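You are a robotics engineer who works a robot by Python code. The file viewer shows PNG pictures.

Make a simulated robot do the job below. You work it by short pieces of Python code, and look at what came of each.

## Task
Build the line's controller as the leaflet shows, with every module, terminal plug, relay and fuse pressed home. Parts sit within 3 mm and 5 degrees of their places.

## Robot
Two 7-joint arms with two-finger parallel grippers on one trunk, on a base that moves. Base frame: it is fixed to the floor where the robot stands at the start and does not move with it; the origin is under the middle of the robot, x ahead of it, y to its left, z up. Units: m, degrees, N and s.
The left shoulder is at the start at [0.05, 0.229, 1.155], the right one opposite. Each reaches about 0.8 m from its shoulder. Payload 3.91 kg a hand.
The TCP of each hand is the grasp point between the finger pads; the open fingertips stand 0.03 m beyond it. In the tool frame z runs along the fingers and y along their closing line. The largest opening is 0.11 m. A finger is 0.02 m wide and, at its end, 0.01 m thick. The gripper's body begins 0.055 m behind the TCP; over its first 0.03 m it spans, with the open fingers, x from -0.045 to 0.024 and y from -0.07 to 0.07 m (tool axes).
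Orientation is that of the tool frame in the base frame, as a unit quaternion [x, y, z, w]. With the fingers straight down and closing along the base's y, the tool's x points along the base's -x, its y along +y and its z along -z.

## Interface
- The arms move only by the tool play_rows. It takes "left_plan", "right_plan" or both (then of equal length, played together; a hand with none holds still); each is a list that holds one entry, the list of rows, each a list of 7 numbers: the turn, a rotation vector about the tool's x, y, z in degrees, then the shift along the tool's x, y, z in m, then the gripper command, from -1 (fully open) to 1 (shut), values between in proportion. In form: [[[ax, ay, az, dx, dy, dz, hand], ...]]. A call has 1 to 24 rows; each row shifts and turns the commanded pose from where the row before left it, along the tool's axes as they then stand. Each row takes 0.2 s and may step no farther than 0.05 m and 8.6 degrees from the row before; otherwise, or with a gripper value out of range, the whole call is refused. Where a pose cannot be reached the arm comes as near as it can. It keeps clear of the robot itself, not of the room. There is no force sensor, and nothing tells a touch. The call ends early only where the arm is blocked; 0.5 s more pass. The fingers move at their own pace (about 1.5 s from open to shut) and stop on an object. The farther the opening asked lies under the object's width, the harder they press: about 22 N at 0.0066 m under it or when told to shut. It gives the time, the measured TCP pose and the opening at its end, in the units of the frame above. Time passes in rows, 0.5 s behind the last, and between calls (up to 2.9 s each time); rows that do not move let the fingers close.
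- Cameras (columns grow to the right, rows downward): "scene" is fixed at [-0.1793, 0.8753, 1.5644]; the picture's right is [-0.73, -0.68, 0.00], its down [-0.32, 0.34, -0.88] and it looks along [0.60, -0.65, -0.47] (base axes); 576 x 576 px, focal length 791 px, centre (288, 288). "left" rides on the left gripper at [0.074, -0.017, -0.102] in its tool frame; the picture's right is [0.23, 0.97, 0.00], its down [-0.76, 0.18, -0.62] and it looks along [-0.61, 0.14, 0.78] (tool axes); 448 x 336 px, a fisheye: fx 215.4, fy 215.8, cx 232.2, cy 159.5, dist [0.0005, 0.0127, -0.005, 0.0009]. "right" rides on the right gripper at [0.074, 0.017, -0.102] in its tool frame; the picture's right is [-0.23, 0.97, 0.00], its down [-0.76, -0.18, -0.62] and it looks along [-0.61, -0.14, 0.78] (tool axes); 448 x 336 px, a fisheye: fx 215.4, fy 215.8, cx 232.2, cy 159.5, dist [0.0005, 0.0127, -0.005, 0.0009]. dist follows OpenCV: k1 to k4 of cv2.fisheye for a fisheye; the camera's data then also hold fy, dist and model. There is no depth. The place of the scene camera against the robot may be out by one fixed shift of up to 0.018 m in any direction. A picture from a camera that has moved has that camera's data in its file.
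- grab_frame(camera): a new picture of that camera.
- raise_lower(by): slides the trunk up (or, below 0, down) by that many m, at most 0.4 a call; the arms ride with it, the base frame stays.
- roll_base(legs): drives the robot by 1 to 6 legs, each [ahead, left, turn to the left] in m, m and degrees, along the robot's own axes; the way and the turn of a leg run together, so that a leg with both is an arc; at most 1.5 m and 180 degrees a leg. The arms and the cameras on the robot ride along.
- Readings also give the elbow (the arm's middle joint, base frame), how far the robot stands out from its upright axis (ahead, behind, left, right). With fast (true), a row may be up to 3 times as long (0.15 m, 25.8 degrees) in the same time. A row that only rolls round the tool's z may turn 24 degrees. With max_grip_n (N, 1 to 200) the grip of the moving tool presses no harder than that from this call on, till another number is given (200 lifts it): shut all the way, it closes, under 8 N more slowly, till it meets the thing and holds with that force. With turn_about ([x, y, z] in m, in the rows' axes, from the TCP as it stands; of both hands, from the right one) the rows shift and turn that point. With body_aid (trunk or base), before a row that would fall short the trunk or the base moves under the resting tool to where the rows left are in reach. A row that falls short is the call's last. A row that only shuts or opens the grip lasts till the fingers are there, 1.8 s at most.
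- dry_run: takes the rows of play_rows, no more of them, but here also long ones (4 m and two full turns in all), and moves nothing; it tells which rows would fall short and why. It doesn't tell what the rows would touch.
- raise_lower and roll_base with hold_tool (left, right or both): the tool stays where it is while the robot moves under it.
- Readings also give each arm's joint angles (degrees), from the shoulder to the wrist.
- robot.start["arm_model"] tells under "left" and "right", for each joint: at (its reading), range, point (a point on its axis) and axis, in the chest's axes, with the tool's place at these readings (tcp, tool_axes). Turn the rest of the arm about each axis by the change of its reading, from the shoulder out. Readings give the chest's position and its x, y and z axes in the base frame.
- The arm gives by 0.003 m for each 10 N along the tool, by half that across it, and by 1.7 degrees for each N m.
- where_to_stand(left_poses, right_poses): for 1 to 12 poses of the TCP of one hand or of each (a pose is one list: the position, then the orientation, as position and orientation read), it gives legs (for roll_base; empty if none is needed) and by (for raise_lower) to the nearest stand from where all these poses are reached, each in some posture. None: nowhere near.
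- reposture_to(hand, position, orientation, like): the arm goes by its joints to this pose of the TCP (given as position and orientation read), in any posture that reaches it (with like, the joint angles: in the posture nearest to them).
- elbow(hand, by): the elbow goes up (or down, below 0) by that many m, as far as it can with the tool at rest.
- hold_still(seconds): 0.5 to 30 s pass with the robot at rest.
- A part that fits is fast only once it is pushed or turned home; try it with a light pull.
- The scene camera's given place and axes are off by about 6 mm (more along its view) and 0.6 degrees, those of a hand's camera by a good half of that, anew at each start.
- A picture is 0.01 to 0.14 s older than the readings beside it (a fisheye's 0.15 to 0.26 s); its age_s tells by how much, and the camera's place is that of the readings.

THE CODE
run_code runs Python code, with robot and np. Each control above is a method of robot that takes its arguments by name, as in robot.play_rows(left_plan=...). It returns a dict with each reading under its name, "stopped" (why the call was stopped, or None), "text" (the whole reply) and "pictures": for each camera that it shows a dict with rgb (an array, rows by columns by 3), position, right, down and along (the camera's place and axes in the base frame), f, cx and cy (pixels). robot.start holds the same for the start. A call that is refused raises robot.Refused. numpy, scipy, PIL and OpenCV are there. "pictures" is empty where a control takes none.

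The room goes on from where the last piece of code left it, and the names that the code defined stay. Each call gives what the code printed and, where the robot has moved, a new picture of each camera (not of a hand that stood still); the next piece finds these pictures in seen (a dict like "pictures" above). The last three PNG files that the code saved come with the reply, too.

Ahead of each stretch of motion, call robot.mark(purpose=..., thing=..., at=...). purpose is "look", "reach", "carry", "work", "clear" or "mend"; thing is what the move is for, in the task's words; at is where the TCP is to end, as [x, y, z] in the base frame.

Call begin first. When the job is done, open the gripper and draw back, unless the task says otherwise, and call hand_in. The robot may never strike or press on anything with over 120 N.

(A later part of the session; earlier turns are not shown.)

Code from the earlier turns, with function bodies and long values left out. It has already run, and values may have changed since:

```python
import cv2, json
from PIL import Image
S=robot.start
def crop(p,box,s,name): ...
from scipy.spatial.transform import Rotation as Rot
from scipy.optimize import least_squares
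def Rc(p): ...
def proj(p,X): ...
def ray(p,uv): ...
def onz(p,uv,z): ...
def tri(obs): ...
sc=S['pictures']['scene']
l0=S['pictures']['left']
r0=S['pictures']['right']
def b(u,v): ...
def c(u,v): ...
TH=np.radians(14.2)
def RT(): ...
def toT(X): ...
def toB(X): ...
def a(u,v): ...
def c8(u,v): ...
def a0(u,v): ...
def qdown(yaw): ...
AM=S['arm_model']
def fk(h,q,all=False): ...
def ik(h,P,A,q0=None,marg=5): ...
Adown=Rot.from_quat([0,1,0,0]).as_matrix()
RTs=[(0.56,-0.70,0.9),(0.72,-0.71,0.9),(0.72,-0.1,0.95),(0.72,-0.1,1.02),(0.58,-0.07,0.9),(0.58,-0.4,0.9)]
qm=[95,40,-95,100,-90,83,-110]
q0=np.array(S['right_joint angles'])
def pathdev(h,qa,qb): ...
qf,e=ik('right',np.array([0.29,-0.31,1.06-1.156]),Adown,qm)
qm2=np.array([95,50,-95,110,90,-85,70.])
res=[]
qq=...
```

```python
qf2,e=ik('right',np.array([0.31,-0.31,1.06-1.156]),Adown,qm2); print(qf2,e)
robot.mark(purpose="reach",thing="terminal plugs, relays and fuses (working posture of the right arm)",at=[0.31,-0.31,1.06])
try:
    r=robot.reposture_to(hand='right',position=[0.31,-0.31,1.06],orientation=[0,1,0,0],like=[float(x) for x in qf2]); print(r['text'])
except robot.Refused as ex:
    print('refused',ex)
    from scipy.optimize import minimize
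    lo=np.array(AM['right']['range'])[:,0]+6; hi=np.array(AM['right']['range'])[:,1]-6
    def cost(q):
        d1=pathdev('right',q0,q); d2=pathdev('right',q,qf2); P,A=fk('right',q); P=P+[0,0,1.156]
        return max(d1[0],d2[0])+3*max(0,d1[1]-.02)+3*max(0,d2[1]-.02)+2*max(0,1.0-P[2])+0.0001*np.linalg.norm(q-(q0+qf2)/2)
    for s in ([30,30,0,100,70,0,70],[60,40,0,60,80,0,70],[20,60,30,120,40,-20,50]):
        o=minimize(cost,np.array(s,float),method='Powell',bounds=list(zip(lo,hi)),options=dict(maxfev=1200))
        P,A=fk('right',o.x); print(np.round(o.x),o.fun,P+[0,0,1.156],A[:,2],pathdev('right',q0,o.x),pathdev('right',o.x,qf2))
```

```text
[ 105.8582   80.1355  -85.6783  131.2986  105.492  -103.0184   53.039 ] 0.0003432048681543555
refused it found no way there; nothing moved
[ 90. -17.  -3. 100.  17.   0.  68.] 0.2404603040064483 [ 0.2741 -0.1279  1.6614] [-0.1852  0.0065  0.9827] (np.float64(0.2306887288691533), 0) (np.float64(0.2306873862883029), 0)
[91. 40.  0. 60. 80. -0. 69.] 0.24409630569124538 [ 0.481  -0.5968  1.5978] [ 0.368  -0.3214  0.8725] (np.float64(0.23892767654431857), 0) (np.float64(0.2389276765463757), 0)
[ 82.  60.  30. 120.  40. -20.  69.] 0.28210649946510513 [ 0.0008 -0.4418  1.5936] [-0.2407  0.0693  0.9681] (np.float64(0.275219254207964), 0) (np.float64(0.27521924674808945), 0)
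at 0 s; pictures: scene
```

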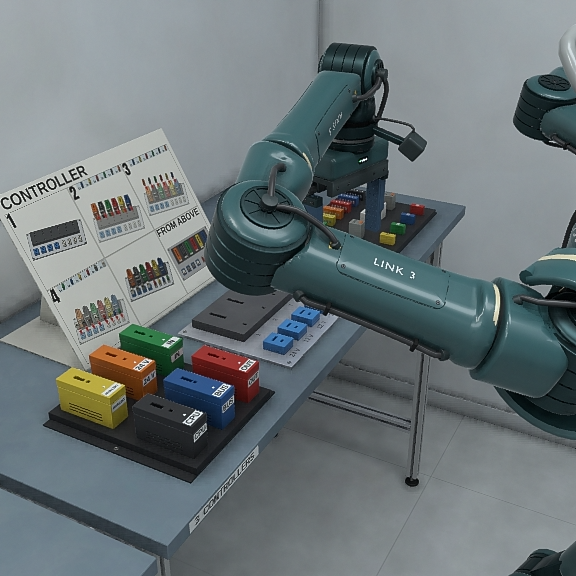

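```python
def fkv(h,Q):
    m=AM[h]; Q=np.atleast_2d(Q); n=len(Q)
    P=np.tile(np.array(m['tcp']),(n,1)); Z=np.tile(np.array(m['tool_axes'][2]),(n,1))
    for i in range(6,-1,-1):
        p=np.array(m['point'][i]); k=np.array(m['axis'][i]); k=k/np.linalg.norm(k)
        a_=np.radians(Q[:,i]-m['at'][i])[:,None]; c_,s_=np.cos(a_),np.sin(a_)
        def rot(v): return v*c_+np.cross(k,v)*s_+np.outer(v@k,k)*(1-c_)
        P=rot(P-p)+p; Z=rot(Z)
    return P+[0,0,1.156],Z
def devv(Qa,Qb):
    n=max(len(np.atleast_2d(Qa)),len(np.atleast_2d(Qb))); Qa=np.broadcast_to(Qa,(n,7)); Qb=np.broadcast_to(Qb,(n,7))
    t=np.linspace(0,1,11); P,_=fkv('right',(Qa[:,None]+(Qb-Qa)[:,None]*t[None,:,None]).reshape(-1,7)); P=P.reshape(n,11,3)
    d=P[:,-1]-P[:,0]; s=np.clip(np.einsum('ntk,nk->nt',P-P[:,:1],d)/((d*d).sum(1)[:,None]+1e-9),0,1)
    dv=np.linalg.norm(P-P[:,:1]-s[...,None]*d[:,None],axis=2).max(1); sk=np.minimum(P[:,0,2],P[:,-1,2])-P[...,2].min(1)
    ln=np.linalg.norm(np.diff(P,axis=1),axis=2).sum(1)
    return dv,sk,ln,P
from scipy.optimize import differential_evolution
for name,qF in (('flip',qf2),('mirror',qf)):
  def cost(X):
    Q=X.T; d1,s1,l1,P1=devv(q0,Q); d2,s2,l2,P2=devv(Q,qF)
    P=np.concatenate([P1,P2],1); T=P@RT()
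    bad=np.maximum(0,np.minimum(T[...,0]-0.40,1.0-T[...,2])).max(1)+np.maximum(0,-1.05-T[...,1]).max(1)+np.maximum(0,0.33-np.hypot(P[...,0],P[...,1])).max(1)
    return l1+l2+20*(np.maximum(0,d1-.17)+np.maximum(0,d2-.17)+np.maximum(0,s1-.03)+np.maximum(0,s2-.03)+bad)+0.002*(np.abs(Q-q0).max(1)+np.abs(Q-qF).max(1))
  for sd in range(3):
    o=differential_evolution(cost,list(zip(lo,hi)),vectorized=True,updating='deferred',seed=sd,maxiter=200,popsize=25,polish=False,tol=1e-4)
    print(name,np.round(o.x),round(o.fun,2),fkv('right',o.x),[np.round(x,3) for x in devv(q0,o.x)[:3]],[np.round(x,3) for x in devv(o.x,qF)[:3]])
```

```text
flip [ -5.  86.  25.  20. 158. -61. 143.] 1.71 (array([[ 0.3315, -0.8625,  1.1493]]), array([[ 0.9845, -0.1756, -0.0008]])) [array([0.072]), array([0.012]), array([0.492])] [array([0.156]), array([0.]), array([0.677])]
flip [ -5.  86.  26.  20. 158. -61. 126.] 1.71 (array([[ 0.3308, -0.8638,  1.1459]]), array([[ 0.9833, -0.1822, -0.0018]])) [array([0.071]), array([0.012]), array([0.49])] [array([0.157]), array([0.]), array([0.68])]
flip [ -5.  86.  26.  20. 158. -62. 108.] 1.71 (array([[ 0.3304, -0.8606,  1.1472]]), array([[ 0.9865, -0.1638, -0.0024]])) [array([0.074]), array([0.012]), array([0.493])] [array([0.155]), array([0.]), array([0.674])]
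mirror [  3.  17.  25.  90.  16. 109. -16.] 1.26 (array([[ 0.2671, -0.4201,  1.0624]]), array([[-0.4526,  0.1787,  0.8737]])) [array([0.135]), array([0.002]), array([0.382])] [array([0.156]), array([0.]), array([0.46])]
mirror [  4.  16.  26.  90.  17. 109. -15.] 1.26 (array([[ 0.2661, -0.4273,  1.0602]]), array([[-0.4659,  0.1423,  0.8733]])) [array([0.13]), array([0.]), array([0.367])] [array([0.158]), array([0.]), array([0.475])]
mirror [  3.  16.  25.  90.  17. 109. -16.] 1.26 (array([[ 0.2677, -0.4238,  1.0565]]), array([[-0.4517,  0.142 ,  0.8808]])) [array([0.13]), array([0.]), array([0.37])] [array([0.157]), array([0.]), array([0.472])]
at 0 s; pictures: none, as the robot has not moved
```

```python
qmid=np.array([-5,86,25,20,158,-61,70.])
P,A=fk('right',qmid); P=P+[0,0,1.156]
fl=lambda x:[float(y) for y in x]
robot.mark(purpose="reach",thing="terminal plugs, relays and fuses (working posture of the right arm)",at=[0.31,-0.31,1.06])
r=robot.reposture_to(hand='right',position=fl(P),orientation=fl(Rot.from_matrix(A).as_quat()),like=fl(qmid)); print(r['text'])
if r['stopped'] is None and r['right_joint angles'][5]<0:
    r=robot.reposture_to(hand='right',position=[0.31,-0.31,1.06],orientation=[0,1,0,0],like=fl(qf2)); print(r['text'])
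```

```text
time_s: 4.3
left_position: [0.3953, 0.133, 1.1563]
left_orientation: [0.0, 1.0, 0.001, 0.001]
left_grip_width: 0.1101
left_joint angles: [112.2, 37.1, -81.8, 104.6, -66.7, 105.6, -107.9]
left_elbow: [0.2911, 0.3999, 1.2564]
right_position: [0.3302, -0.8652, 1.1489]
right_orientation: [0.704, 0.078, 0.675, 0.208]
right_grip_width: 0.1098
right_joint angles: [-0.2, 84.8, 26.7, 20.3, 150.9, -61.3, 71.3]
right_elbow: [0.0673, -0.5399, 1.1389]
trunk travel left (down, up): [-0.375, 0.128]
robot x, y, heading: [-0.0026, -0.0008, -0.1]
stands out: [0.44, 0.295, 0.462, 0.932]
chest position: [-0.0001, 0.0008, 1.1569]
chest axes: [[1.0, 0.0, 0.0], [0.0, 1.0, 0.0], [0.0, 0.0, 1.0]]
time_s: 8.4
left_position: [0.3952, 0.1329, 1.1562]
left_orientation: [0.0, 1.0, 0.001, 0.001]
left_grip_width: 0.1101
left_joint angles: [112.5, 37.1, -82.1, 104.5, -66.5, 105.6, -108.0]
left_elbow: [0.2896, 0.4008, 1.2585]
right_position: [0.3102, -0.3106, 1.0605]
right_orientation: [0.0, 1.0, 0.001, -0.001]
right_grip_width: 0.1098
right_joint angles: [98.9, 79.9, -78.4, 131.2, 105.1, -104.2, 53.3]
right_elbow: [0.123, -0.5301, 1.1719]
trunk travel left (down, up): [-0.375, 0.128]
robot x, y, heading: [-0.0026, -0.0008, -0.1]
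stands out: [0.44, 0.295, 0.462, 0.594]
chest position: [0.0013, 0.0011, 1.1567]
chest axes: [[1.0, 0.0, 0.0], [0.0, 1.0, 0.0001], [0.0, -0.0001, 1.0]]
at 8 s; pictures: scene, right
```

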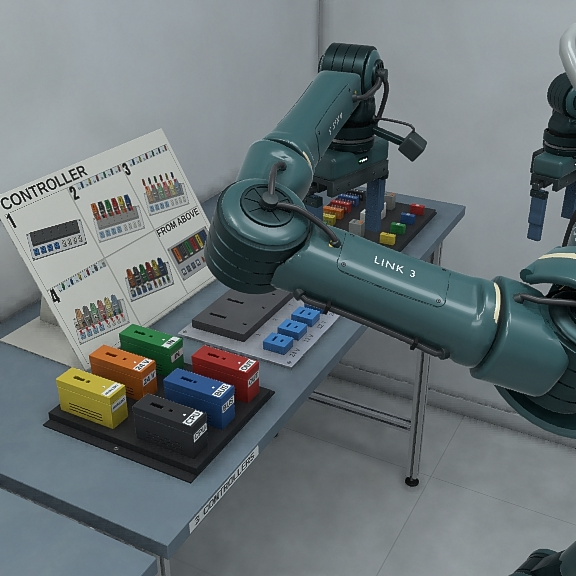

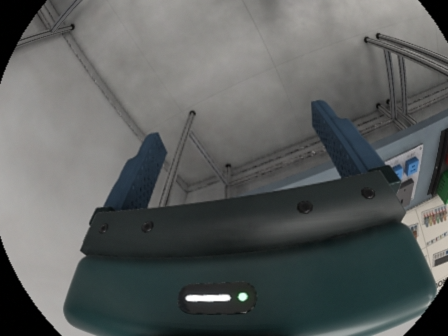

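```python
LOG=[]
def keep(tag,r,pics): LOG.append((tag,{k:v for k,v in r.items() if k not in('pictures','text','arm_model')},pics))
keep('start',S,S['pictures']); keep('repost',r,seen)
d=toB([0.27,-0.24,0])[:2]; h=TH/2
leg=(Rot.from_euler('z',-h).as_matrix()[:2,:2]@d)*h/np.sin(h); print(leg)
robot.mark(purpose="reach",thing="controller plate and parts (stand at the bench)",at=fl(toB([0.665,-0.107,1.156])))
r=robot.roll_base(legs=[[float(leg[0]),float(leg[1]),14.3]]); print(r['text'])
```

```text
[ 0.2984 -0.2053]
time_s: 11.0
left_position: [0.6719, 0.0568, 1.1577]
left_orientation: [-0.125, 0.992, -0.001, 0.001]
left_grip_width: 0.1101
left_joint angles: [112.5, 37.1, -82.0, 104.5, -66.5, 105.6, -108.0]
left_elbow: [0.5058, 0.2905, 1.2566]
right_position: [0.6985, -0.3927, 1.0604]
right_orientation: [-0.125, 0.992, -0.001, 0.0]
right_grip_width: 0.1098
right_joint angles: [98.9, 79.9, -78.4, 131.2, 105.0, -104.2, 53.3]
right_elbow: [0.5695, -0.6563, 1.1697]
trunk travel left (down, up): [-0.376, 0.127]
robot x, y, heading: [0.3276, -0.1682, 14.3]
stands out: [0.439, 0.295, 0.462, 0.594]
chest position: [0.3221, -0.1678, 1.1567]
chest axes: [[0.9695, 0.2451, 0.0005], [-0.2451, 0.9695, -0.0001], [-0.0005, 0.0, 1.0]]
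at 11 s; pictures: scene, right, left
```

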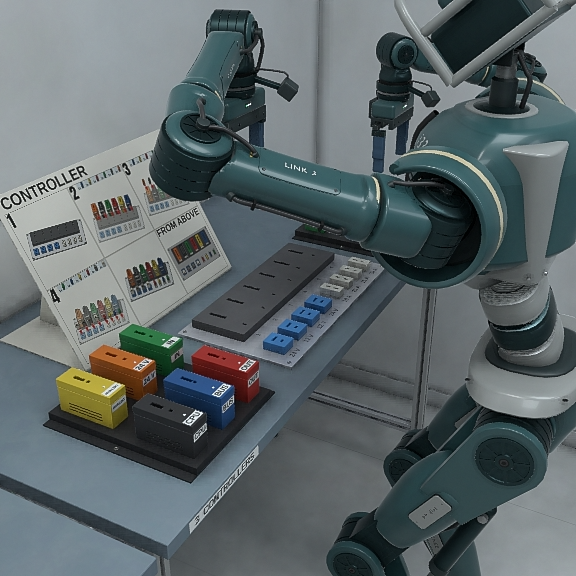

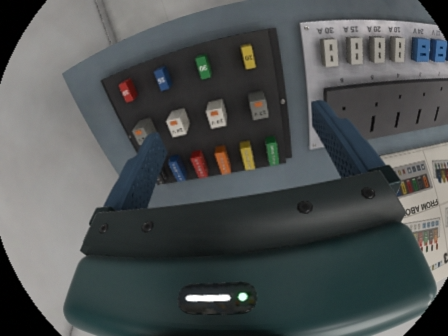

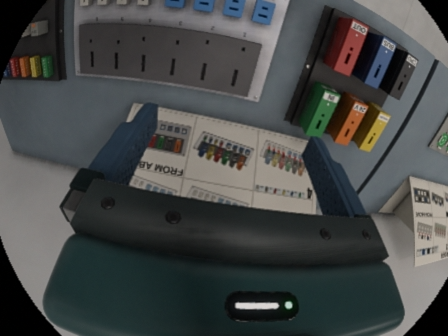

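```python
keep('stand',r,seen)
def avg(cam,n=6):
    ps=[robot.grab_frame(camera=cam)['pictures'][cam] for i in range(n)]
    p=dict(ps[-1]); p['rgb']=np.mean([x['rgb'].astype(float) for x in ps],0).round().astype(np.uint8); return p
sc1=avg('scene',4); l1=avg('left',4); r1=avg('right',4)
def view(p,box,s,name,rot=False):
    im=Image.fromarray(p['rgb']).crop(box); im=im.resize((int(im.width*s),int(im.height*s)),Image.BICUBIC)
    if rot: im=im.rotate(180)
    im.save(name)
view(l1,(130,100,330,215),6,'a.png',True)
view(r1,(90,10,448,200),3.6,'b.png',True)
view(sc1,(110,215,400,375),4.5,'c.png')
```

```text
at 11 s; pictures: a.png, b.png, c.png
```

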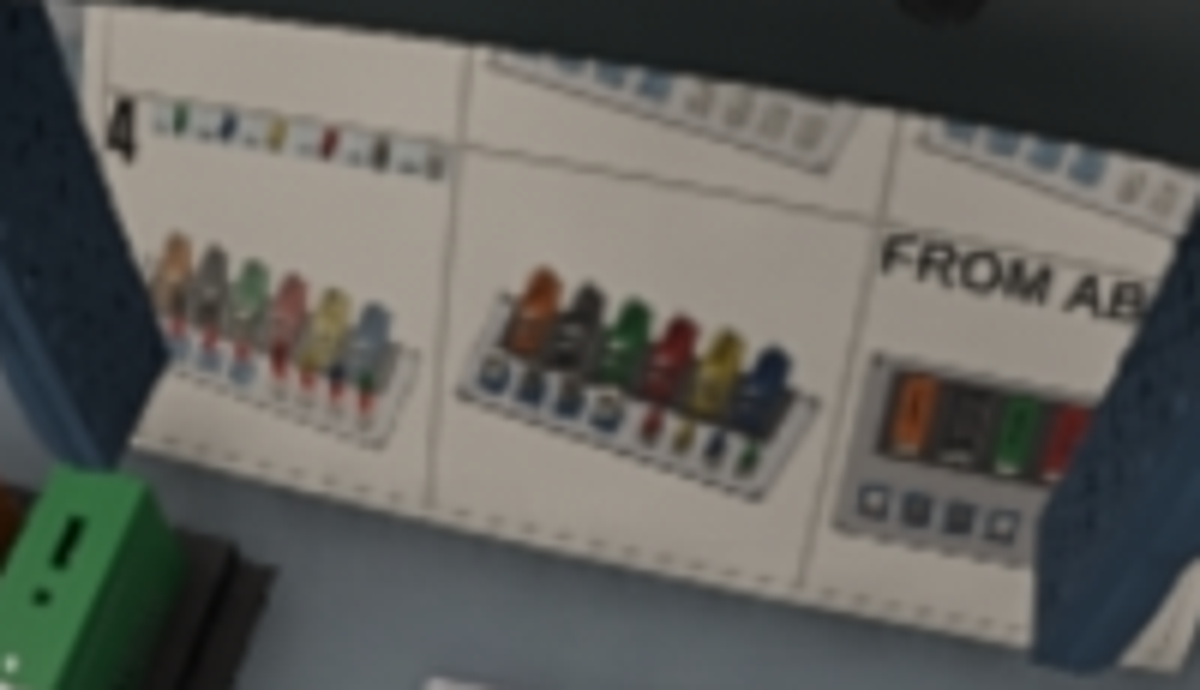

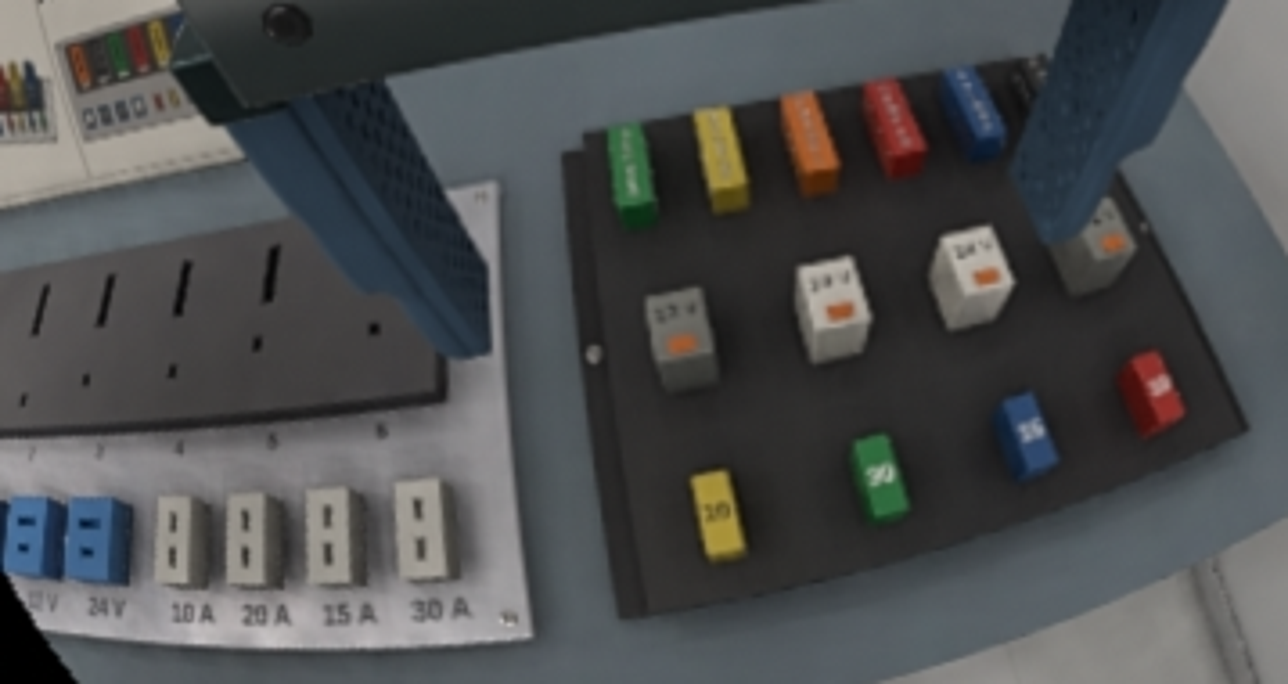

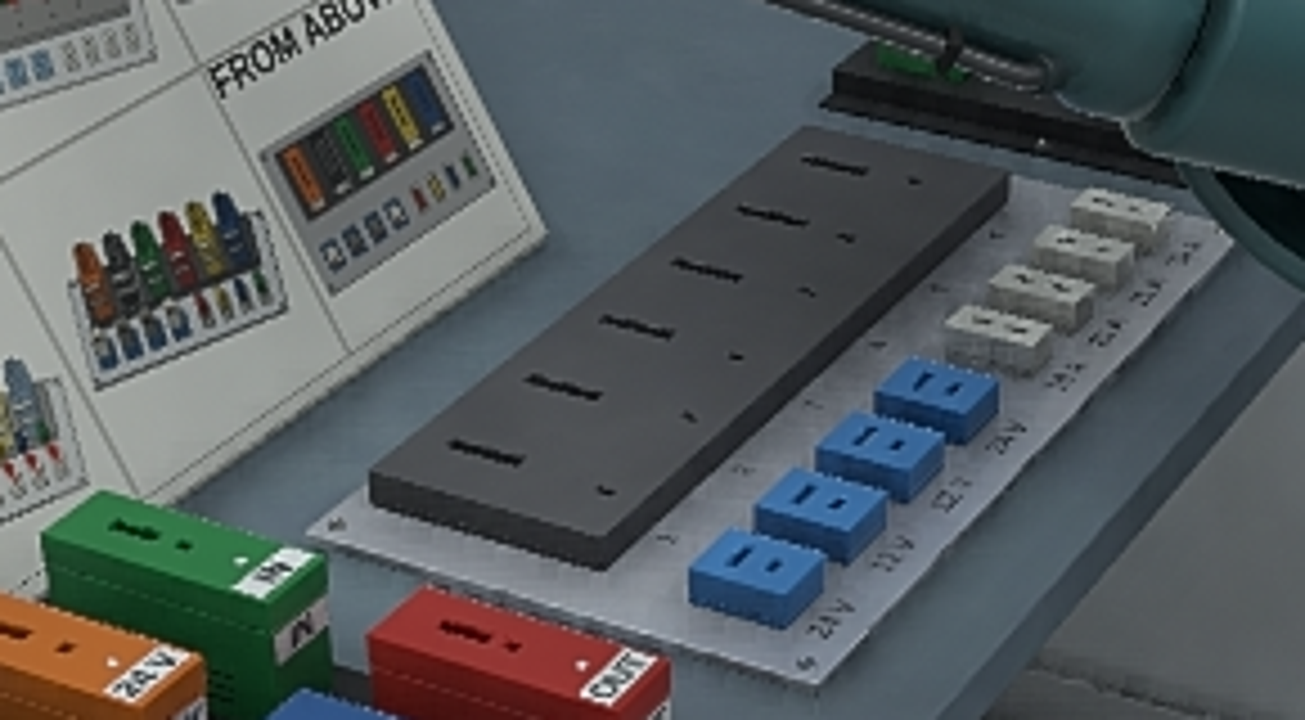

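```python
from PIL import ImageDraw
CAL={'scene':np.zeros(6),'left':np.zeros(6),'right':np.zeros(6)}
def cc(p,x=None):
    x=CAL[p['cam']] if x is None else x
    R=Rc(p).T; R2=R@Rot.from_rotvec(x[:3]).as_matrix(); q=dict(p)
    q['position']=p['position']+R@x[3:]; q['right'],q['down'],q['along']=R2.T; return q
V={}
def add(name,p,cam): p=dict(p); p['cam']=cam; V[name]=p
add('sc',sc1,'scene'); add('l0',l0,'left'); add('l1',l1,'left'); add('r0',r0,'right'); add('r1',r1,'right'); add('sc0',sc,'scene')
def rect(p,u0,u1,v0,v1,z,res):
    # image: up = +u, left = +v
    us=np.arange(u1,u0,-res); vs=np.arange(v1,v0,-res); U,W=np.meshgrid(us,vs,indexing='ij')
    uv=proj(cc(p),toB(np.c_[U.ravel(),W.ravel(),np.full(U.size,z)])).astype(np.float32)
    return cv2.remap(p['rgb'],uv[:,0].reshape(U.shape),uv[:,1].reshape(U.shape),cv2.INTER_CUBIC),us,vs
def rshow(names,u0,u1,v0,v1,z,res,fn,grid=0.02,gain=1.0,horiz=False,pts=()):
    ims=[]
    for n in names:
        im,us,vs=rect(V[n],u0,u1,v0,v1,z,res); im=Image.fromarray(np.clip(im*float(gain),0,255).astype(np.uint8)); d=ImageDraw.Draw(im)
        for u in np.arange(np.ceil(u0/grid)*grid,u1,grid):
            y=(u1-u)/res; d.line([(0,y),(10,y)],fill='cyan'); d.text((12,y-5),'%.3f'%u,fill='cyan')
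        for v in np.arange(np.ceil(v0/grid)*grid,v1,grid):
            x=(v1-v)/res; d.line([(x,0),(x,10)],fill='cyan'); d.text((x-14,12),'%.3f'%v,fill='cyan')
        for P in pts:
            x=(v1-P[1])/res; y=(u1-P[0])/res; d.line([(x-4,y),(x+4,y)],fill='magenta'); d.line([(x,y-4),(x,y+4)],fill='magenta')
        d.text((40,im.height-12),n,fill='yellow'); ims.append(np.array(im))
    Image.fromarray(np.concatenate(ims,1 if horiz else 0)).save(fn)
rshow(['sc','l1'],0.52,0.78,-0.48,-0.02,0.873,0.0005,'a.png',gain=1.3)
rshow(['r1','l0'],0.52,0.78,-0.48,-0.02,0.873,0.0005,'b.png',gain=1.3)
rshow(['sc','l0','l1'],0.52,0.79,0.03,0.26,0.921,0.0005,'c.png',gain=1.3,horiz=True)
```

```text
at 11 s; pictures: a.png, b.png, c.png
```

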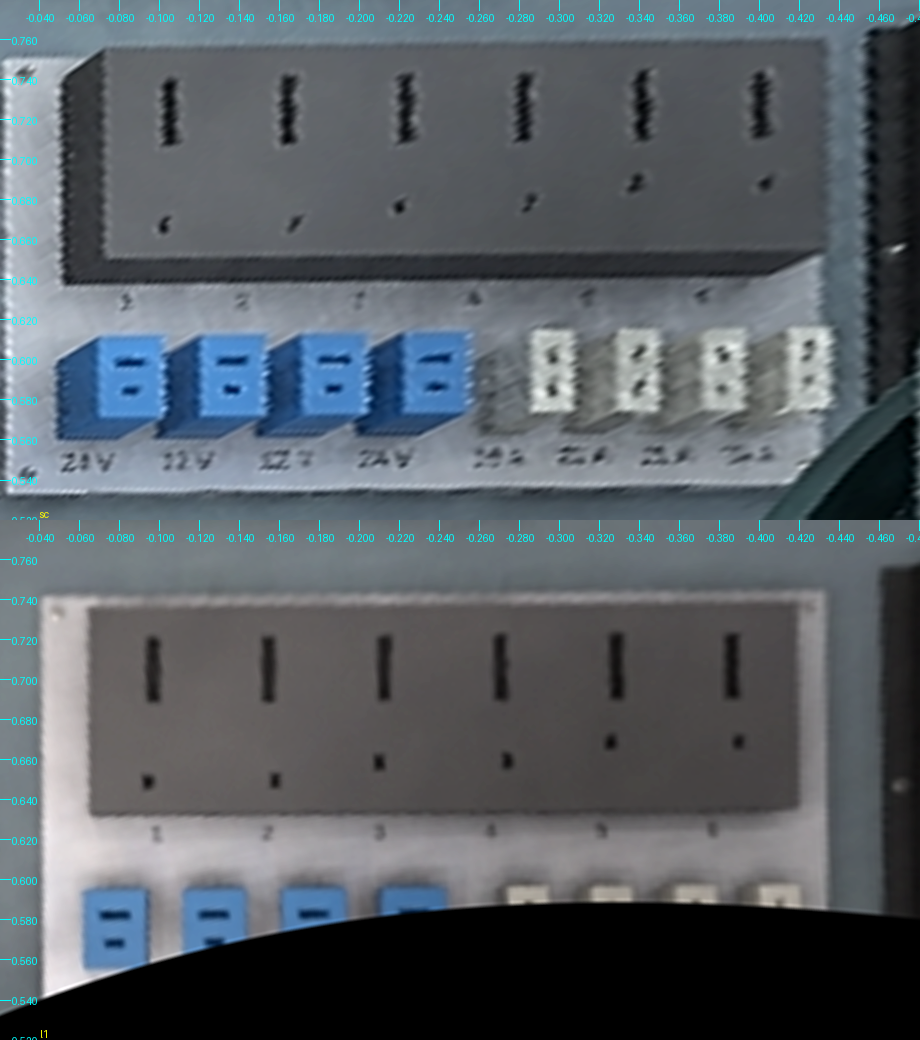

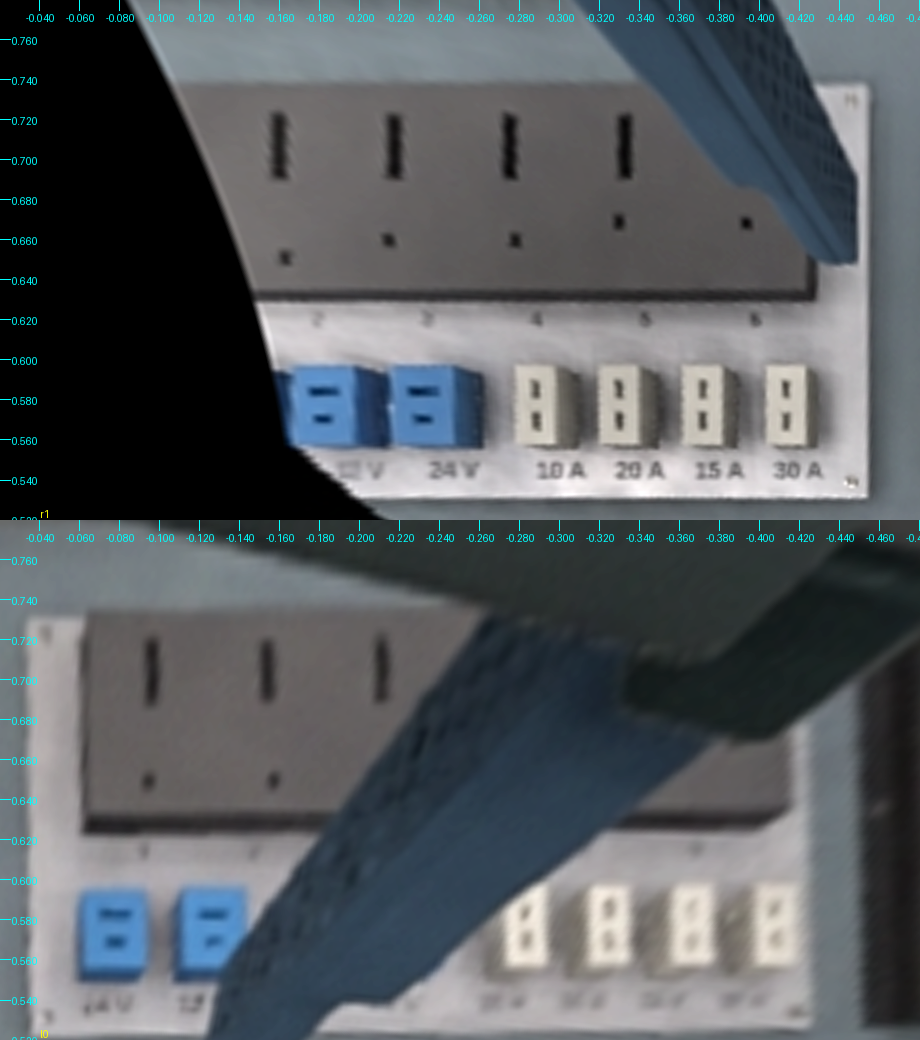

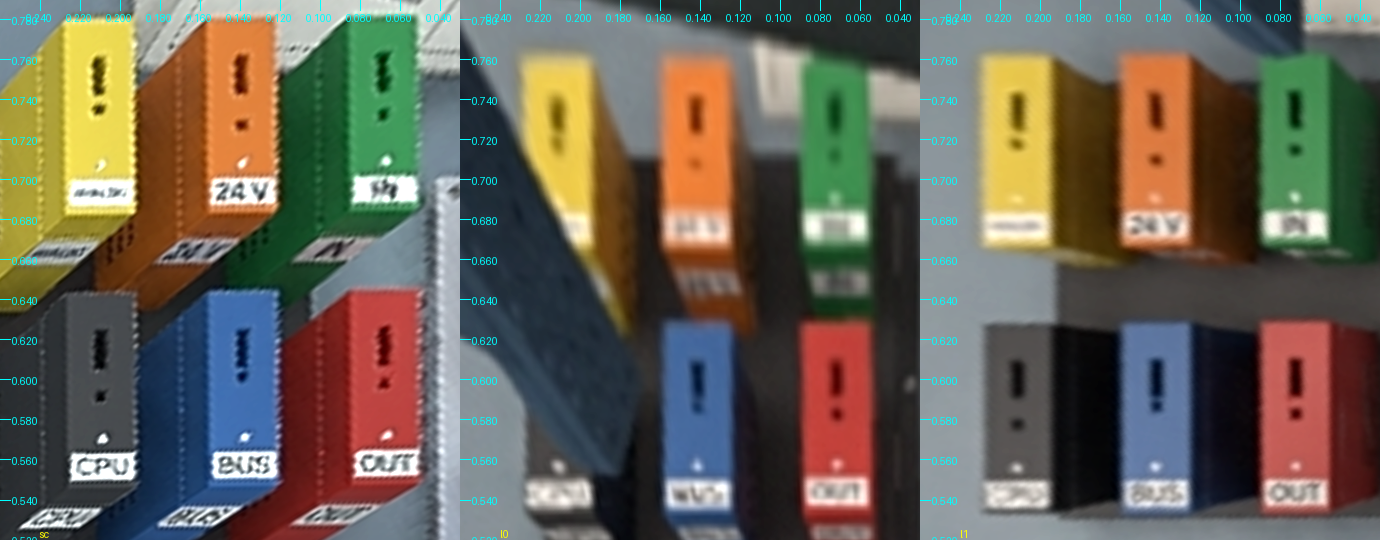

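```python
from scipy import ndimage as ndi
def blob(n,P,hu,hv,dark=True,search=0.004,res=0.0002,ch=None):
    """centroid of a dark/bright blob near T-point P (half sizes hu,hv); returns pixel, T-point"""
    p=V[n]; P=np.array(P,float); m=0.003+search
    im,us,vs=rect(p,P[0]-hu-m,P[0]+hu+m,P[1]-hv-m,P[1]+hv+m,P[2],res)
    g=im.astype(float).max(2) if dark else -im.astype(float).min(2)
    if ch is not None: g=im[...,ch].astype(float)*(1 if dark else -1)
    k=ndi.uniform_filter(g,(max(1,int(2*hu/res)),max(1,int(2*hv/res))))
    ok=(np.abs(us-P[0])<=search)[:,None]&(np.abs(vs-P[1])<=search)[None]
    i,j=np.unravel_index(np.where(ok,k,1e9).argmin(),k.shape); cu,cv_=us[i],vs[j]
    for it in range(3):
        w=(np.abs(us-cu)<=hu+0.0018)[:,None]&(np.abs(vs-cv_)<=hv+0.0018)[None]
        ring=((np.abs(us-cu)<=hu+0.003)[:,None]&(np.abs(vs-cv_)<=hv+0.003)[None])&~w
        bg=np.median(g[ring]); lo_=np.percentile(g[w],3); con=bg-lo_
        W=np.clip((bg-g)/max(con,1e-6)-0.25,0,0.6)*w
        cu=(W.sum(1)@us)/W.sum(); cv_=(W.sum(0)@vs)/W.sum()
    X=np.array([cu,cv_,P[2]]); return proj(cc(p),toB(X))[0],X,con
F={}; SZ={}
for i in range(6):
    v=-0.097-0.058*i
    F['slot%d'%i]=np.array([0.706+0.0004*i,v,0.873]); SZ['slot%d'%i]=(0.016,0.0033,True)
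    F['key%d'%i]=np.array([0.649+0.0095*(i//2)+0.0004*i,v+(0.003 if i%2==0 else -0.003),0.873]); SZ['key%d'%i]=(0.003,0.0025,True)
for i in range(4):
    F['rA%d'%i]=np.array([0.583+0.0004*i,-0.078-0.05*i,0.875]); SZ['rA%d'%i]=(0.002,0.0075,True)
    F['rB%d'%i]=np.array([0.569+0.0004*i,-0.078-0.05*i,0.875]); SZ['rB%d'%i]=(0.002,0.0045,True)
    F['fA%d'%i]=np.array([0.586,-0.287-0.042*i,0.877]); SZ['fA%d'%i]=(0.004,0.002,True)
    F['fB%d'%i]=np.array([0.570,-0.287-0.042*i,0.877]); SZ['fB%d'%i]=(0.004,0.002,True)
MT={'yellow':(0.714,0.212,0.718),'orange':(0.714,0.143,0.710),'green':(0.714,0.073,0.714),'black':(0.580,0.212,0.578),'blue':(0.581,0.143,0.586),'red':(0.581,0.073,0.582)}
for k,(u,v,ku) in MT.items():
    F['ms_'+k]=np.array([u+0.020,v,0.921]); SZ['ms_'+k]=(0.010,0.003,True)
    F['mk_'+k]=np.array([ku,v,0.921]); SZ['mk_'+k]=(0.002,0.0025,True)
    F['led_'+k]=np.array([u-0.023,v,0.921]); SZ['led_'+k]=(0.002,0.002,False)
OBS={}
def meas(n,names,off=(0,0,0),search=0.003,pr=False):
    for f in names:
        hu,hv,dk=SZ[f]; uv,X,con=blob(n,F[f]+off,hu,hv,dk,search)
        if np.isfinite(uv).all() and con>12: OBS[(n,f)]=uv
        else: print('skip',n,f,con)
        if pr: print(n,f,X,np.round((X-F[f])[:2]*1000,1),round(con))
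sl=lambda k,ii:[k+str(i) for i in ii]
mods=lambda ks,pre=('ms_','mk_','led_'):[a_+k for k in ks for a_ in pre if a_+k not in('mk_blue','led_yellow','ms_blue')]
meas('l1',sl('slot',range(6))+sl('key',range(6))+['rA0','rB0','rA1']+mods(MT))
meas('l0',sl('slot',range(3))+sl('key',range(2))+['rA0','rB0','rA1']+mods(['orange','green','blue','red']))
meas('r1',sl('slot',range(1,5))+sl('key',range(1,6))+sl('rA',(2,3))+sl('rB',(2,3))+sl('fA',range(4))+sl('fB',range(4)),off=(0,-0.003,0),search=0.004)
meas('sc',sl('slot',range(6))+sl('key',range(6)),off=(0.019,-0.010,0),search=0.004)
meas('sc',sl('rA',range(4))+sl('rB',range(4)),off=(0.016,-0.007,0),search=0.004)
meas('sc',mods(MT),off=(0.016,-0.004,0),search=0.003)
DV={}
def BA(verbose=True,extra=None):
    fs=sorted({f for n,f in OBS}); vs=sorted({n for n,f in OBS if V[n]['cam']!='scene'}); cams=['scene','left','right']
    byv={n:[(fs.index(f),OBS[(n,f)]) for (m,f) in OBS if m==n] for n in {n for n,f in OBS}}
    x0=np.r_[np.concatenate([CAL[c_] for c_ in cams]),np.concatenate([DV.get(n,np.zeros(6)) for n in vs]),np.concatenate([F[f] for f in fs])]
    F0=np.array([F[f] for f in fs])
    def un(x): return {c_:x[6*i:6*i+6] for i,c_ in enumerate(cams)},{n:x[18+6*i:24+6*i] for i,n in enumerate(vs)},x[18+6*len(vs):].reshape(-1,3)
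    groups=[[i for i,f in enumerate(fs) if f.startswith(g)] for g in (('slot','key'),('rA','rB'),('fA','fB'),('ms_','mk_','led_'))]
    def res(x,det=False):
        C,D,X=un(x); out=[]; dd={}
        for n,ob in byv.items():
            p=V[n]; q=cc(p,C[p['cam']]+D.get(n,0)); e=proj(q,toB(X[[i for i,_ in ob]]))-np.array([u for _,u in ob]); out.append(e.ravel()/0.25); dd[n]=e
        if det: return dd
        out.append(C['scene']/np.array([.01,.01,.01,.012,.012,.012]))
        for c_ in ('left','right'): out.append(C[c_]/np.array([.006,.006,.006,.003,.003,.003]))
        for n in vs: out.append(D[n]/np.array([.0012,.0012,.0012,.0004,.0004,.0004]))
        for g in groups:
            if g: out.append((X[g,2]-X[g,2].mean())/0.0001)
        out.append((X-F0).ravel()/0.05)
        if extra: out.append(extra(C))
        return np.concatenate(out)
    s=least_squares(res,x0,loss='soft_l1',f_scale=2,x_scale=1e-3,max_nfev=25); C,D,X=un(s.x)
    CAL.update(C); DV.update(D)
    for f,P in zip(fs,X): F[f]=P.copy()
    if verbose:
        for c_ in cams: print(c_,np.round(np.degrees(C[c_][:3]),2),np.round(C[c_][3:]*1000,1))
        for n,e in res(s.x,True).items(): print(n,len(e),'rms',np.round(np.sqrt((e**2).mean()),2),'max',np.round(np.abs(e).max(),2),fs[byv[n][np.abs(e).max(1).argmax()][0]], (np.round(np.degrees(D[n][:3]),2),np.round(D[n][3:]*1000,1)) if n in D else '')
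BA()
for f in sorted(F): print(f,F[f])
```

```text
scene [-0.2   0.24  0.07] [4.6 2.4 9.7]
left [-0.49 -0.01  0.11] [-1.6 -2.4 -1. ]
right [-0.06  0.19 -0.18] [ 2.1  0.9 -0.5]
l1 30 rms 0.1 max 0.28 led_orange (array([-0.01, -0.02, -0.03]), array([-0.1,  0. ,  0. ]))
l0 18 rms 0.4 max 1.75 led_orange (array([-0.01,  0.02,  0.03]), array([ 0.1, -0. , -0. ]))
r1 21 rms 0.06 max 0.22 key2 (array([-0.  ,  0.01, -0.01]), array([ 0.,  0., -0.]))
sc 35 rms 0.13 max 0.59 led_orange 
fA0 [ 0.5847 -0.2876  0.8769]
fA1 [ 0.5853 -0.3288  0.8769]
fA2 [ 0.5854 -0.3703  0.8769]
fA3 [ 0.5857 -0.4115  0.8769]
fB0 [ 0.5693 -0.288   0.8769]
fB1 [ 0.5697 -0.3291  0.8769]
fB2 [ 0.5698 -0.3703  0.8769]
fB3 [ 0.5696 -0.4117  0.8769]
key0 [ 0.6506 -0.0953  0.8737]
key1 [ 0.651  -0.1588  0.8738]
key2 [ 0.6597 -0.2107  0.8737]
key3 [ 0.6604 -0.2742  0.8737]
key4 [ 0.6697 -0.326   0.8737]
key5 [ 0.6695 -0.3897  0.8737]
led_black [0.5576 0.2099 0.921 ]
led_blue [0.5582 0.1404 0.921 ]
led_green [0.6927 0.0713 0.921 ]
led_orange [0.6918 0.1422 0.921 ]
led_red [0.5586 0.0704 0.921 ]
led_yellow [0.691 0.212 0.921]
mk_black [0.579  0.2105 0.9209]
mk_blue [0.586 0.143 0.921]
mk_green [0.7164 0.0716 0.9209]
mk_orange [0.7116 0.1414 0.921 ]
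mk_red [0.5844 0.0708 0.9209]
mk_yellow [0.7197 0.2113 0.921 ]
ms_black [0.6018 0.2106 0.9209]
ms_blue [0.601 0.143 0.921]
ms_green [0.7371 0.0717 0.9209]
ms_orange [0.7364 0.1415 0.9209]
ms_red [0.6026 0.071  0.9209]
ms_yellow [0.7363 0.2114 0.9209]
rA0 [ 0.5837 -0.0785  0.8738]
rA1 [ 0.5839 -0.1281  0.8738]
rA2 [ 0.5841 -0.1785  0.8738]
rA3 [ 0.5843 -0.2281  0.8739]
rB0 [ 0.5698 -0.0787  0.8738]
rB1 [ 0.5698 -0.128   0.8738]
rB2 [ 0.5703 -0.1782  0.8738]
rB3 [ 0.5706 -0.2283  0.8738]
slot0 [ 0.7062 -0.0979  0.8738]
slot1 [ 0.7066 -0.1556  0.8738]
slot2 [ 0.7069 -0.2133  0.8738]
slot3 [ 0.7066 -0.2711  0.8738]
slot4 [ 0.7072 -0.3289  0.8738]
slot5 [ 0.707  -0.3866  0.8738]
at 11 s; pictures: none, as the robot has not moved
```

```python
def pose(r,h):
    q=np.array(r[h+'_orientation']); return np.array(r[h+'_position']),Rot.from_quat(q).as_matrix()
# nominal mounts (tool frame), from the readings beside the pictures
MOUNT={}
for h in('left','right'):
    Rs=[];ts=[]
    for tag,rr,pics in LOG:
        if h in pics:
            P,A=pose(rr,h); p=pics[h]; Rs.append(A.T@Rc(p).T); ts.append(A.T@(p['position']-P))
    print(h,np.array(ts),[np.round(Rot.from_matrix(x@Rs[0].T).as_rotvec(degrees=True),2) for x in Rs])
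    MOUNT[h]=(Rot.from_matrix(np.array(Rs)).mean().as_matrix(),np.mean(ts,0))
    print(MOUNT[h])
def toolcam(h,x=None):
    p=dict(V['l1' if h=='left' else 'r1']); R,t=MOUNT[h]; p['position']=t; p['right'],p['down'],p['along']=R.T; return cc(p,x)
def overlay(p,cam,segs,box,s,fn,gain=1.0,col='yellow',ret=False):
    im=Image.fromarray(np.clip(p['rgb']*float(gain),0,255).astype(np.uint8)).crop(box); im=im.resize((int(im.width*s),int(im.height*s)),Image.BICUBIC); d=ImageDraw.Draw(im)
    for a_,b_ in segs:
        uv=proj(cam,np.linspace(a_,b_,10)); uv=(uv+.5-box[:2])*s; d.line([tuple(x) for x in uv],fill=col)
    if ret: return im
    im.save(fn)
def fsegs(w):
    out=[]
    for s_ in(-1,1):
        y=s_*w/2; y2=s_*(w/2+0.01)
        out+=[((.01,y,-.03),(.01,y,.03)),((-.01,y,-.03),(-.01,y,.03)),((.01,y,.03),(-.01,y,.03)),((.01,y,.03),(.01,y2,.03)),((.01,y2,.0),(.01,y2,.03))]
    return out
overlay(V['l0'],toolcam('left'),fsegs(.1101),(60,90,390,230),4,'a.png',1.8)
overlay(V['r0'],toolcam('right'),fsegs(.1098),(80,90,410,230),4,'b.png',1.5)
```

```text
left [[ 0.073  -0.0171 -0.1022]
 [ 0.0729 -0.0171 -0.1021]
 [ 0.0726 -0.0163 -0.1007]] [array([0., 0., 0.]), array([-0.01,  0.  ,  0.  ]), array([-0.19, -0.07,  0.25])]
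(array([[ 0.2276, -0.7627, -0.6054],
       [ 0.9738,  0.1782,  0.1416],
       [-0.0001, -0.6217,  0.7833]]), array([ 0.0728, -0.0168, -0.1017]))
right [[ 0.0735  0.0175 -0.1011]
 [ 0.0744  0.0185 -0.1008]
 [ 0.0736  0.016  -0.1012]] [array([ 0., -0.,  0.]), array([0.09, 0.1 , 0.03]), array([-0.15,  0.11,  0.09])]
(array([[-0.2275, -0.7628, -0.6053],
       [ 0.9738, -0.1777, -0.1421],
       [ 0.0009, -0.6217,  0.7832]]), array([ 0.0738,  0.0173, -0.101 ]))
at 11 s; pictures: a.png, b.png
```

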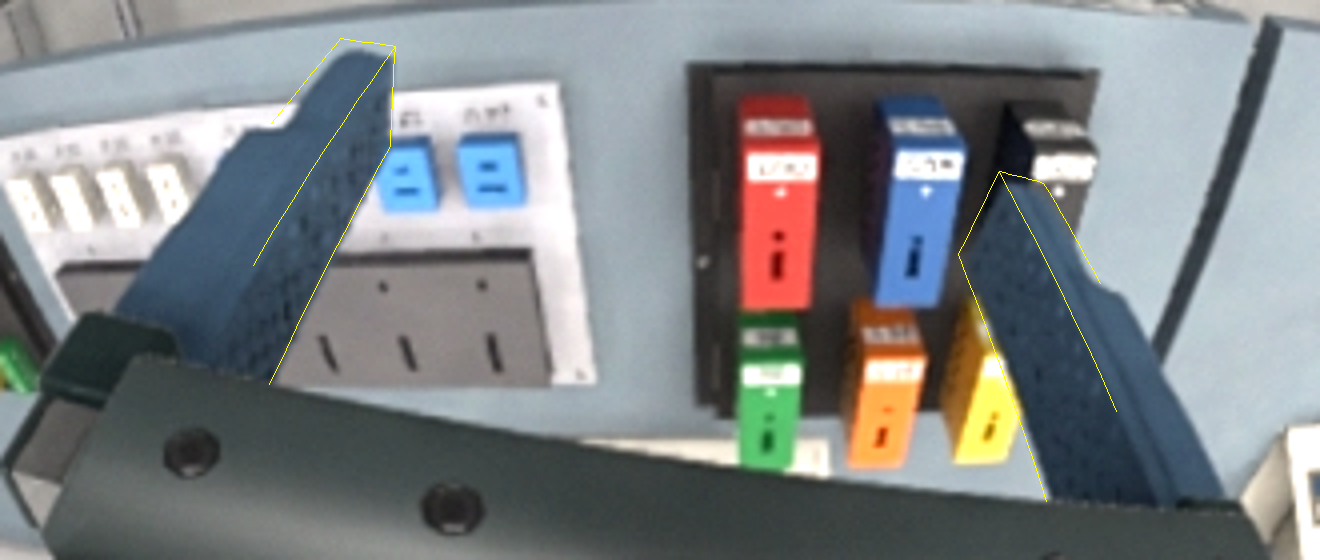

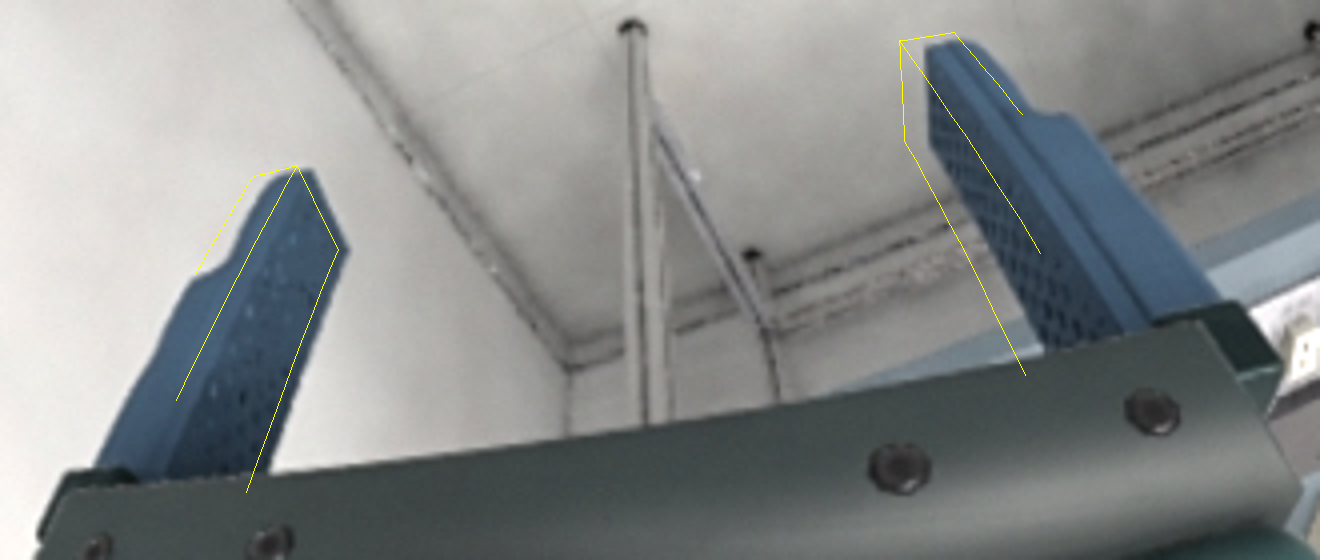

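```python
def samp(img,uv): return ndi.map_coordinates(img,[uv[...,1],uv[...,0]],order=3,mode='nearest')
def edgepts(p,cam,a_,b_,n=10,rng=7,sign=0,chan=None):
    X=np.linspace(a_,b_,n); uv=proj(cam,X); t=proj(cam,X+(np.array(b_)-a_)*1e-3)-uv; t/=np.linalg.norm(t,axis=1)[:,None]; nn=np.c_[-t[:,1],t[:,0]]
    s=np.arange(-rng,rng+.01,.1); g=p['rgb'].astype(float); out=[]
    pts=uv[:,None,None]+s[None,:,None,None]*nn[:,None,None]+np.array([-1,0,1])[None,None,:,None]*t[:,None,None]
    pr=np.stack([samp(g[...,c_],pts).mean(2) for c_ in range(3)],-1)
    gr=np.linalg.norm(ndi.gaussian_filter1d(pr,5,axis=1,order=1),axis=2)*10
    k=gr.argmax(1); return uv+s[k][:,None]*nn,gr.max(1),s[k]
FE=[]  # (hand, opening, side, kind, pixels)
def finger_edges(n,w,rng=7,kinds=('far','tip'),zr=(0.024,-0.012),show=True):
    h=V[n]['cam']; cam=toolcam(h)
    for s_ in(-1,1):
        y=s_*w/2
        for kind in kinds:
            a_,b_=((-.01,y,zr[0]),(-.01,y,zr[1])) if kind=='far' else ((.006,y,.03),(-.007,y,.03))
            uv,g,s=edgepts(V[n],cam,np.array(a_),np.array(b_),10 if kind=='far' else 6,rng)
            ok=(g>10)&(np.abs(s-np.median(s))<1.0)
            if show: print(n,s_,kind,np.round(s,1),np.round(np.median(g)))
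            if ok.sum()>=3: FE.append((h,w,s_,kind,uv[ok],n))
finger_edges('r0',.1098,9); finger_edges('l1',.1101,4); finger_edges('l0',.1101,4)
def darkc(p,uv,r=7):
    g=p['rgb'].astype(float).mean(2); u,v=uv
    for it in range(4):
        yy,xx=np.mgrid[int(v)-12:int(v)+13,int(u)-12:int(u)+13]; d=np.hypot(xx-u,yy-v); w=g[yy,xx]
        ring=(d>r)&(d<r+2.5); co=np.linalg.lstsq(np.c_[xx[ring],yy[ring],np.ones(ring.sum())],w[ring],rcond=None)[0]; bg=co[0]*xx+co[1]*yy+co[2]
        W=np.clip((bg-w)/bg-0.1,0,0.2)*(d<=r); W=ndi.grey_closing(W,size=(3,3)); u=(W*xx).sum()/W.sum(); v=(W*yy).sum()/W.sum()
    return np.array([u,v])
SCR={'left':[darkc(l1,x) for x in[(107.5,203),(173,217),(325,234),(366,234)]],'right':[darkc(r1,x) for x in[(105,229),(148,227),(305,207),(368,193)]]}
print(SCR)
for h in SCR:
    cam=toolcam(h)
    print(h,[cam['position']+ray(cam,uv)*(0.024-cam['position'][0])/ray(cam,uv)[0] for uv in SCR[h]])
```

```text
r0 -1 far [-2.7 -2.9 -3.  -3.  -3.2 -2.9 -3.1 -3.  -3.2 -3.4] 74.0
r0 -1 tip [-2.9 -2.9 -2.7 -2.7 -2.7 -2.6] 66.0
r0 1 far [-5.  -5.1 -5.3 -5.5 -5.7 -5.7 -6.  -6.  -6.3 -6.3] 39.0
r0 1 tip [-6.  -6.  -6.1 -6.3 -6.1 -6. ] 58.0
l1 -1 far [-0.5 -2.9 -0.2 -1.  -0.5 -0.7 -0.4 -0.8 -0.4 -0.1] 41.0
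l1 -1 tip [0.3 0.4 0.4 0.3 0.1 0.1] 70.0
l1 1 far [-1.2 -1.1 -0.7 -0.9 -1.1 -0.9 -1.1 -1.  -0.9 -1.1] 89.0
l1 1 tip [-2.5 -2.5 -2.4 -2.5 -2.7 -2.5] 84.0
l0 -1 far [-0.5 -0.3 -0.4 -0.7 -0.3 -0.7 -0.4 -3.  -0.6 -0.7] 53.0
l0 -1 tip [0.2 0.1 0.3 0.3 0.1 0.1] 54.0
l0 1 far [-0.8 -0.6 -1.1 -0.9 -0.8 -0.8 -1.1 -0.9 -1.  -1.1] 52.0
l0 1 tip [-2.1 -2.1 -2.1 -2.4  3.4  3.2] 23.0
{'left': [array([107.4209, 202.649 ]), array([172.7412, 217.4711]), array([324.4428, 233.5101]), array([365.3442, 234.2053])], 'right': [array([104.0853, 227.9126]), array([147.7861, 226.8153]), array([304.3814, 207.5613]), array([367.6206, 193.2209])]}
left [array([ 0.024 , -0.0442, -0.0664]), array([ 0.024 , -0.0241, -0.0666]), array([ 0.024 ,  0.0243, -0.0664]), array([ 0.024 ,  0.0442, -0.0664])]
right [array([ 0.024 , -0.04  , -0.0655]), array([ 0.024 , -0.0199, -0.0658]), array([ 0.024 ,  0.0286, -0.066 ]), array([ 0.024 ,  0.0485, -0.066 ])]
at 11 s; pictures: none, as the robot has not moved
```

```python
Rl=np.array([[0.2274,-0.7628,-0.6054],[0.9738,0.1781,0.1414],[0,-0.6217,0.7833]]); Rl=Rot.from_matrix(Rl).as_matrix()
Rr=np.diag([1,-1,1])@Rl@np.diag([-1,1,1])
MOUNT={'left':(Rl,np.array([0.0737,-0.0172,-0.1016])),'right':(Rr,np.array([0.0737,0.0172,-0.1016]))}
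GP={}
def extra(C):
    out=[]; cams={h:toolcam(h,C[h]) for h in('left','right')}
    # finger edges: residual = distance of ray from the edge line (linear in shared offsets dx,dz,dy)
    A=[];bb=[]
    for h,w,s_,kind,uv,n in FE:
        cam=cams[h]; o=cam['position']; key=(id(uv))
        if key not in RAYC: RAYC[key]=np.array([Rc(cam)@ray(cam,x) for x in uv])
        D=RAYC[key]@Rc(cam); e=np.array([0,0,1.]) if kind=='far' else np.array([1.,0,0])
        N=np.cross(D,e); N/=np.linalg.norm(N,axis=1)[:,None]; P=np.array([-.01,s_*w/2,.03])
        wt=1/0.0002/np.sqrt(len(uv)/2)
        bb.append(-(N@(P-o))*wt); A.append(np.c_[N[:,0],N[:,2],N[:,1]*s_]*wt)
    A=np.vstack(A+[np.diag([1/.0005,1/.0007,1/.0005])]); bb=np.concatenate(bb+[np.zeros(3)]); z=np.linalg.lstsq(A,bb,rcond=None)[0]; out.append(A@z-bb); GP['fing']=z
    A=[];bb=[]
    for h in SCR:
        cam=cams[h]; o=cam['position']
        for uv,(i,s_) in zip(SCR[h],[(2,-1),(3,-1),(3,1),(2,1)]):
            d=ray(cam,uv); M=(np.eye(3)-np.outer(d,d))/0.00015; B=np.zeros((3,4)); B[0,0]=1;B[2,1]=1;B[1,i]=s_
            A.append(M@B); bb.append(M@o)
    A=np.vstack(A+[np.array([[1/.001,0,0,0]])]); bb=np.concatenate(bb+[[24.]]); z=np.linalg.lstsq(A,bb,rcond=None)[0]; out.append(A@z-bb); GP['scr']=z
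    return np.concatenate(out)
RAYC={}
OBS.pop(('l0','led_orange'),None)
BA(extra=extra); print(GP,np.abs(extra(CAL)).max())
for f in sorted(F):
    if f[:2] in('sl','ms'): print(f,F[f])
overlay(V['l0'],toolcam('left'),fsegs(.1101),(60,90,390,230),4,'a.png',1.8)
overlay(V['r0'],toolcam('right'),fsegs(.1098),(80,90,410,230),4,'b.png',1.5)
```

```text
scene [-0.17  0.26  0.09] [4.7 4.7 7.9]
left [-0.41 -0.02  0.09] [-1.9 -2.9  0.1]
right [-0.11  0.33 -0.26] [-1.9  0.4  0.8]
l1 30 rms 0.09 max 0.22 slot2 (array([-0.01, -0.06, -0.04]), array([-0.3,  0. ,  0.1]))
l0 17 rms 0.14 max 0.5 led_green (array([0.01, 0.01, 0.01]), array([ 0.1, -0.2, -0.2]))
r1 21 rms 0.07 max 0.21 key2 (array([-0.  , -0.01,  0.04]), array([0.2, 0.1, 0.1]))
sc 35 rms 0.11 max 0.39 led_green 
{'fing': array([ 0.0003, -0.0002,  0.0005]), 'scr': array([ 0.0227, -0.0639,  0.0457,  0.025 ])} 2.057954743333198
ms_black [0.602  0.2106 0.9184]
ms_blue [0.601 0.143 0.921]
ms_green [0.7376 0.0712 0.9184]
ms_orange [0.7369 0.1412 0.9184]
ms_red [0.6027 0.0706 0.9184]
ms_yellow [0.7368 0.2112 0.9184]
slot0 [ 0.7066 -0.0988  0.8711]
slot1 [ 0.707  -0.1566  0.8711]
slot2 [ 0.7073 -0.2146  0.8711]
slot3 [ 0.7071 -0.2727  0.8711]
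slot4 [ 0.7078 -0.3309  0.8711]
slot5 [ 0.7074 -0.3887  0.8711]
at 11 s; pictures: a.png, b.png
```

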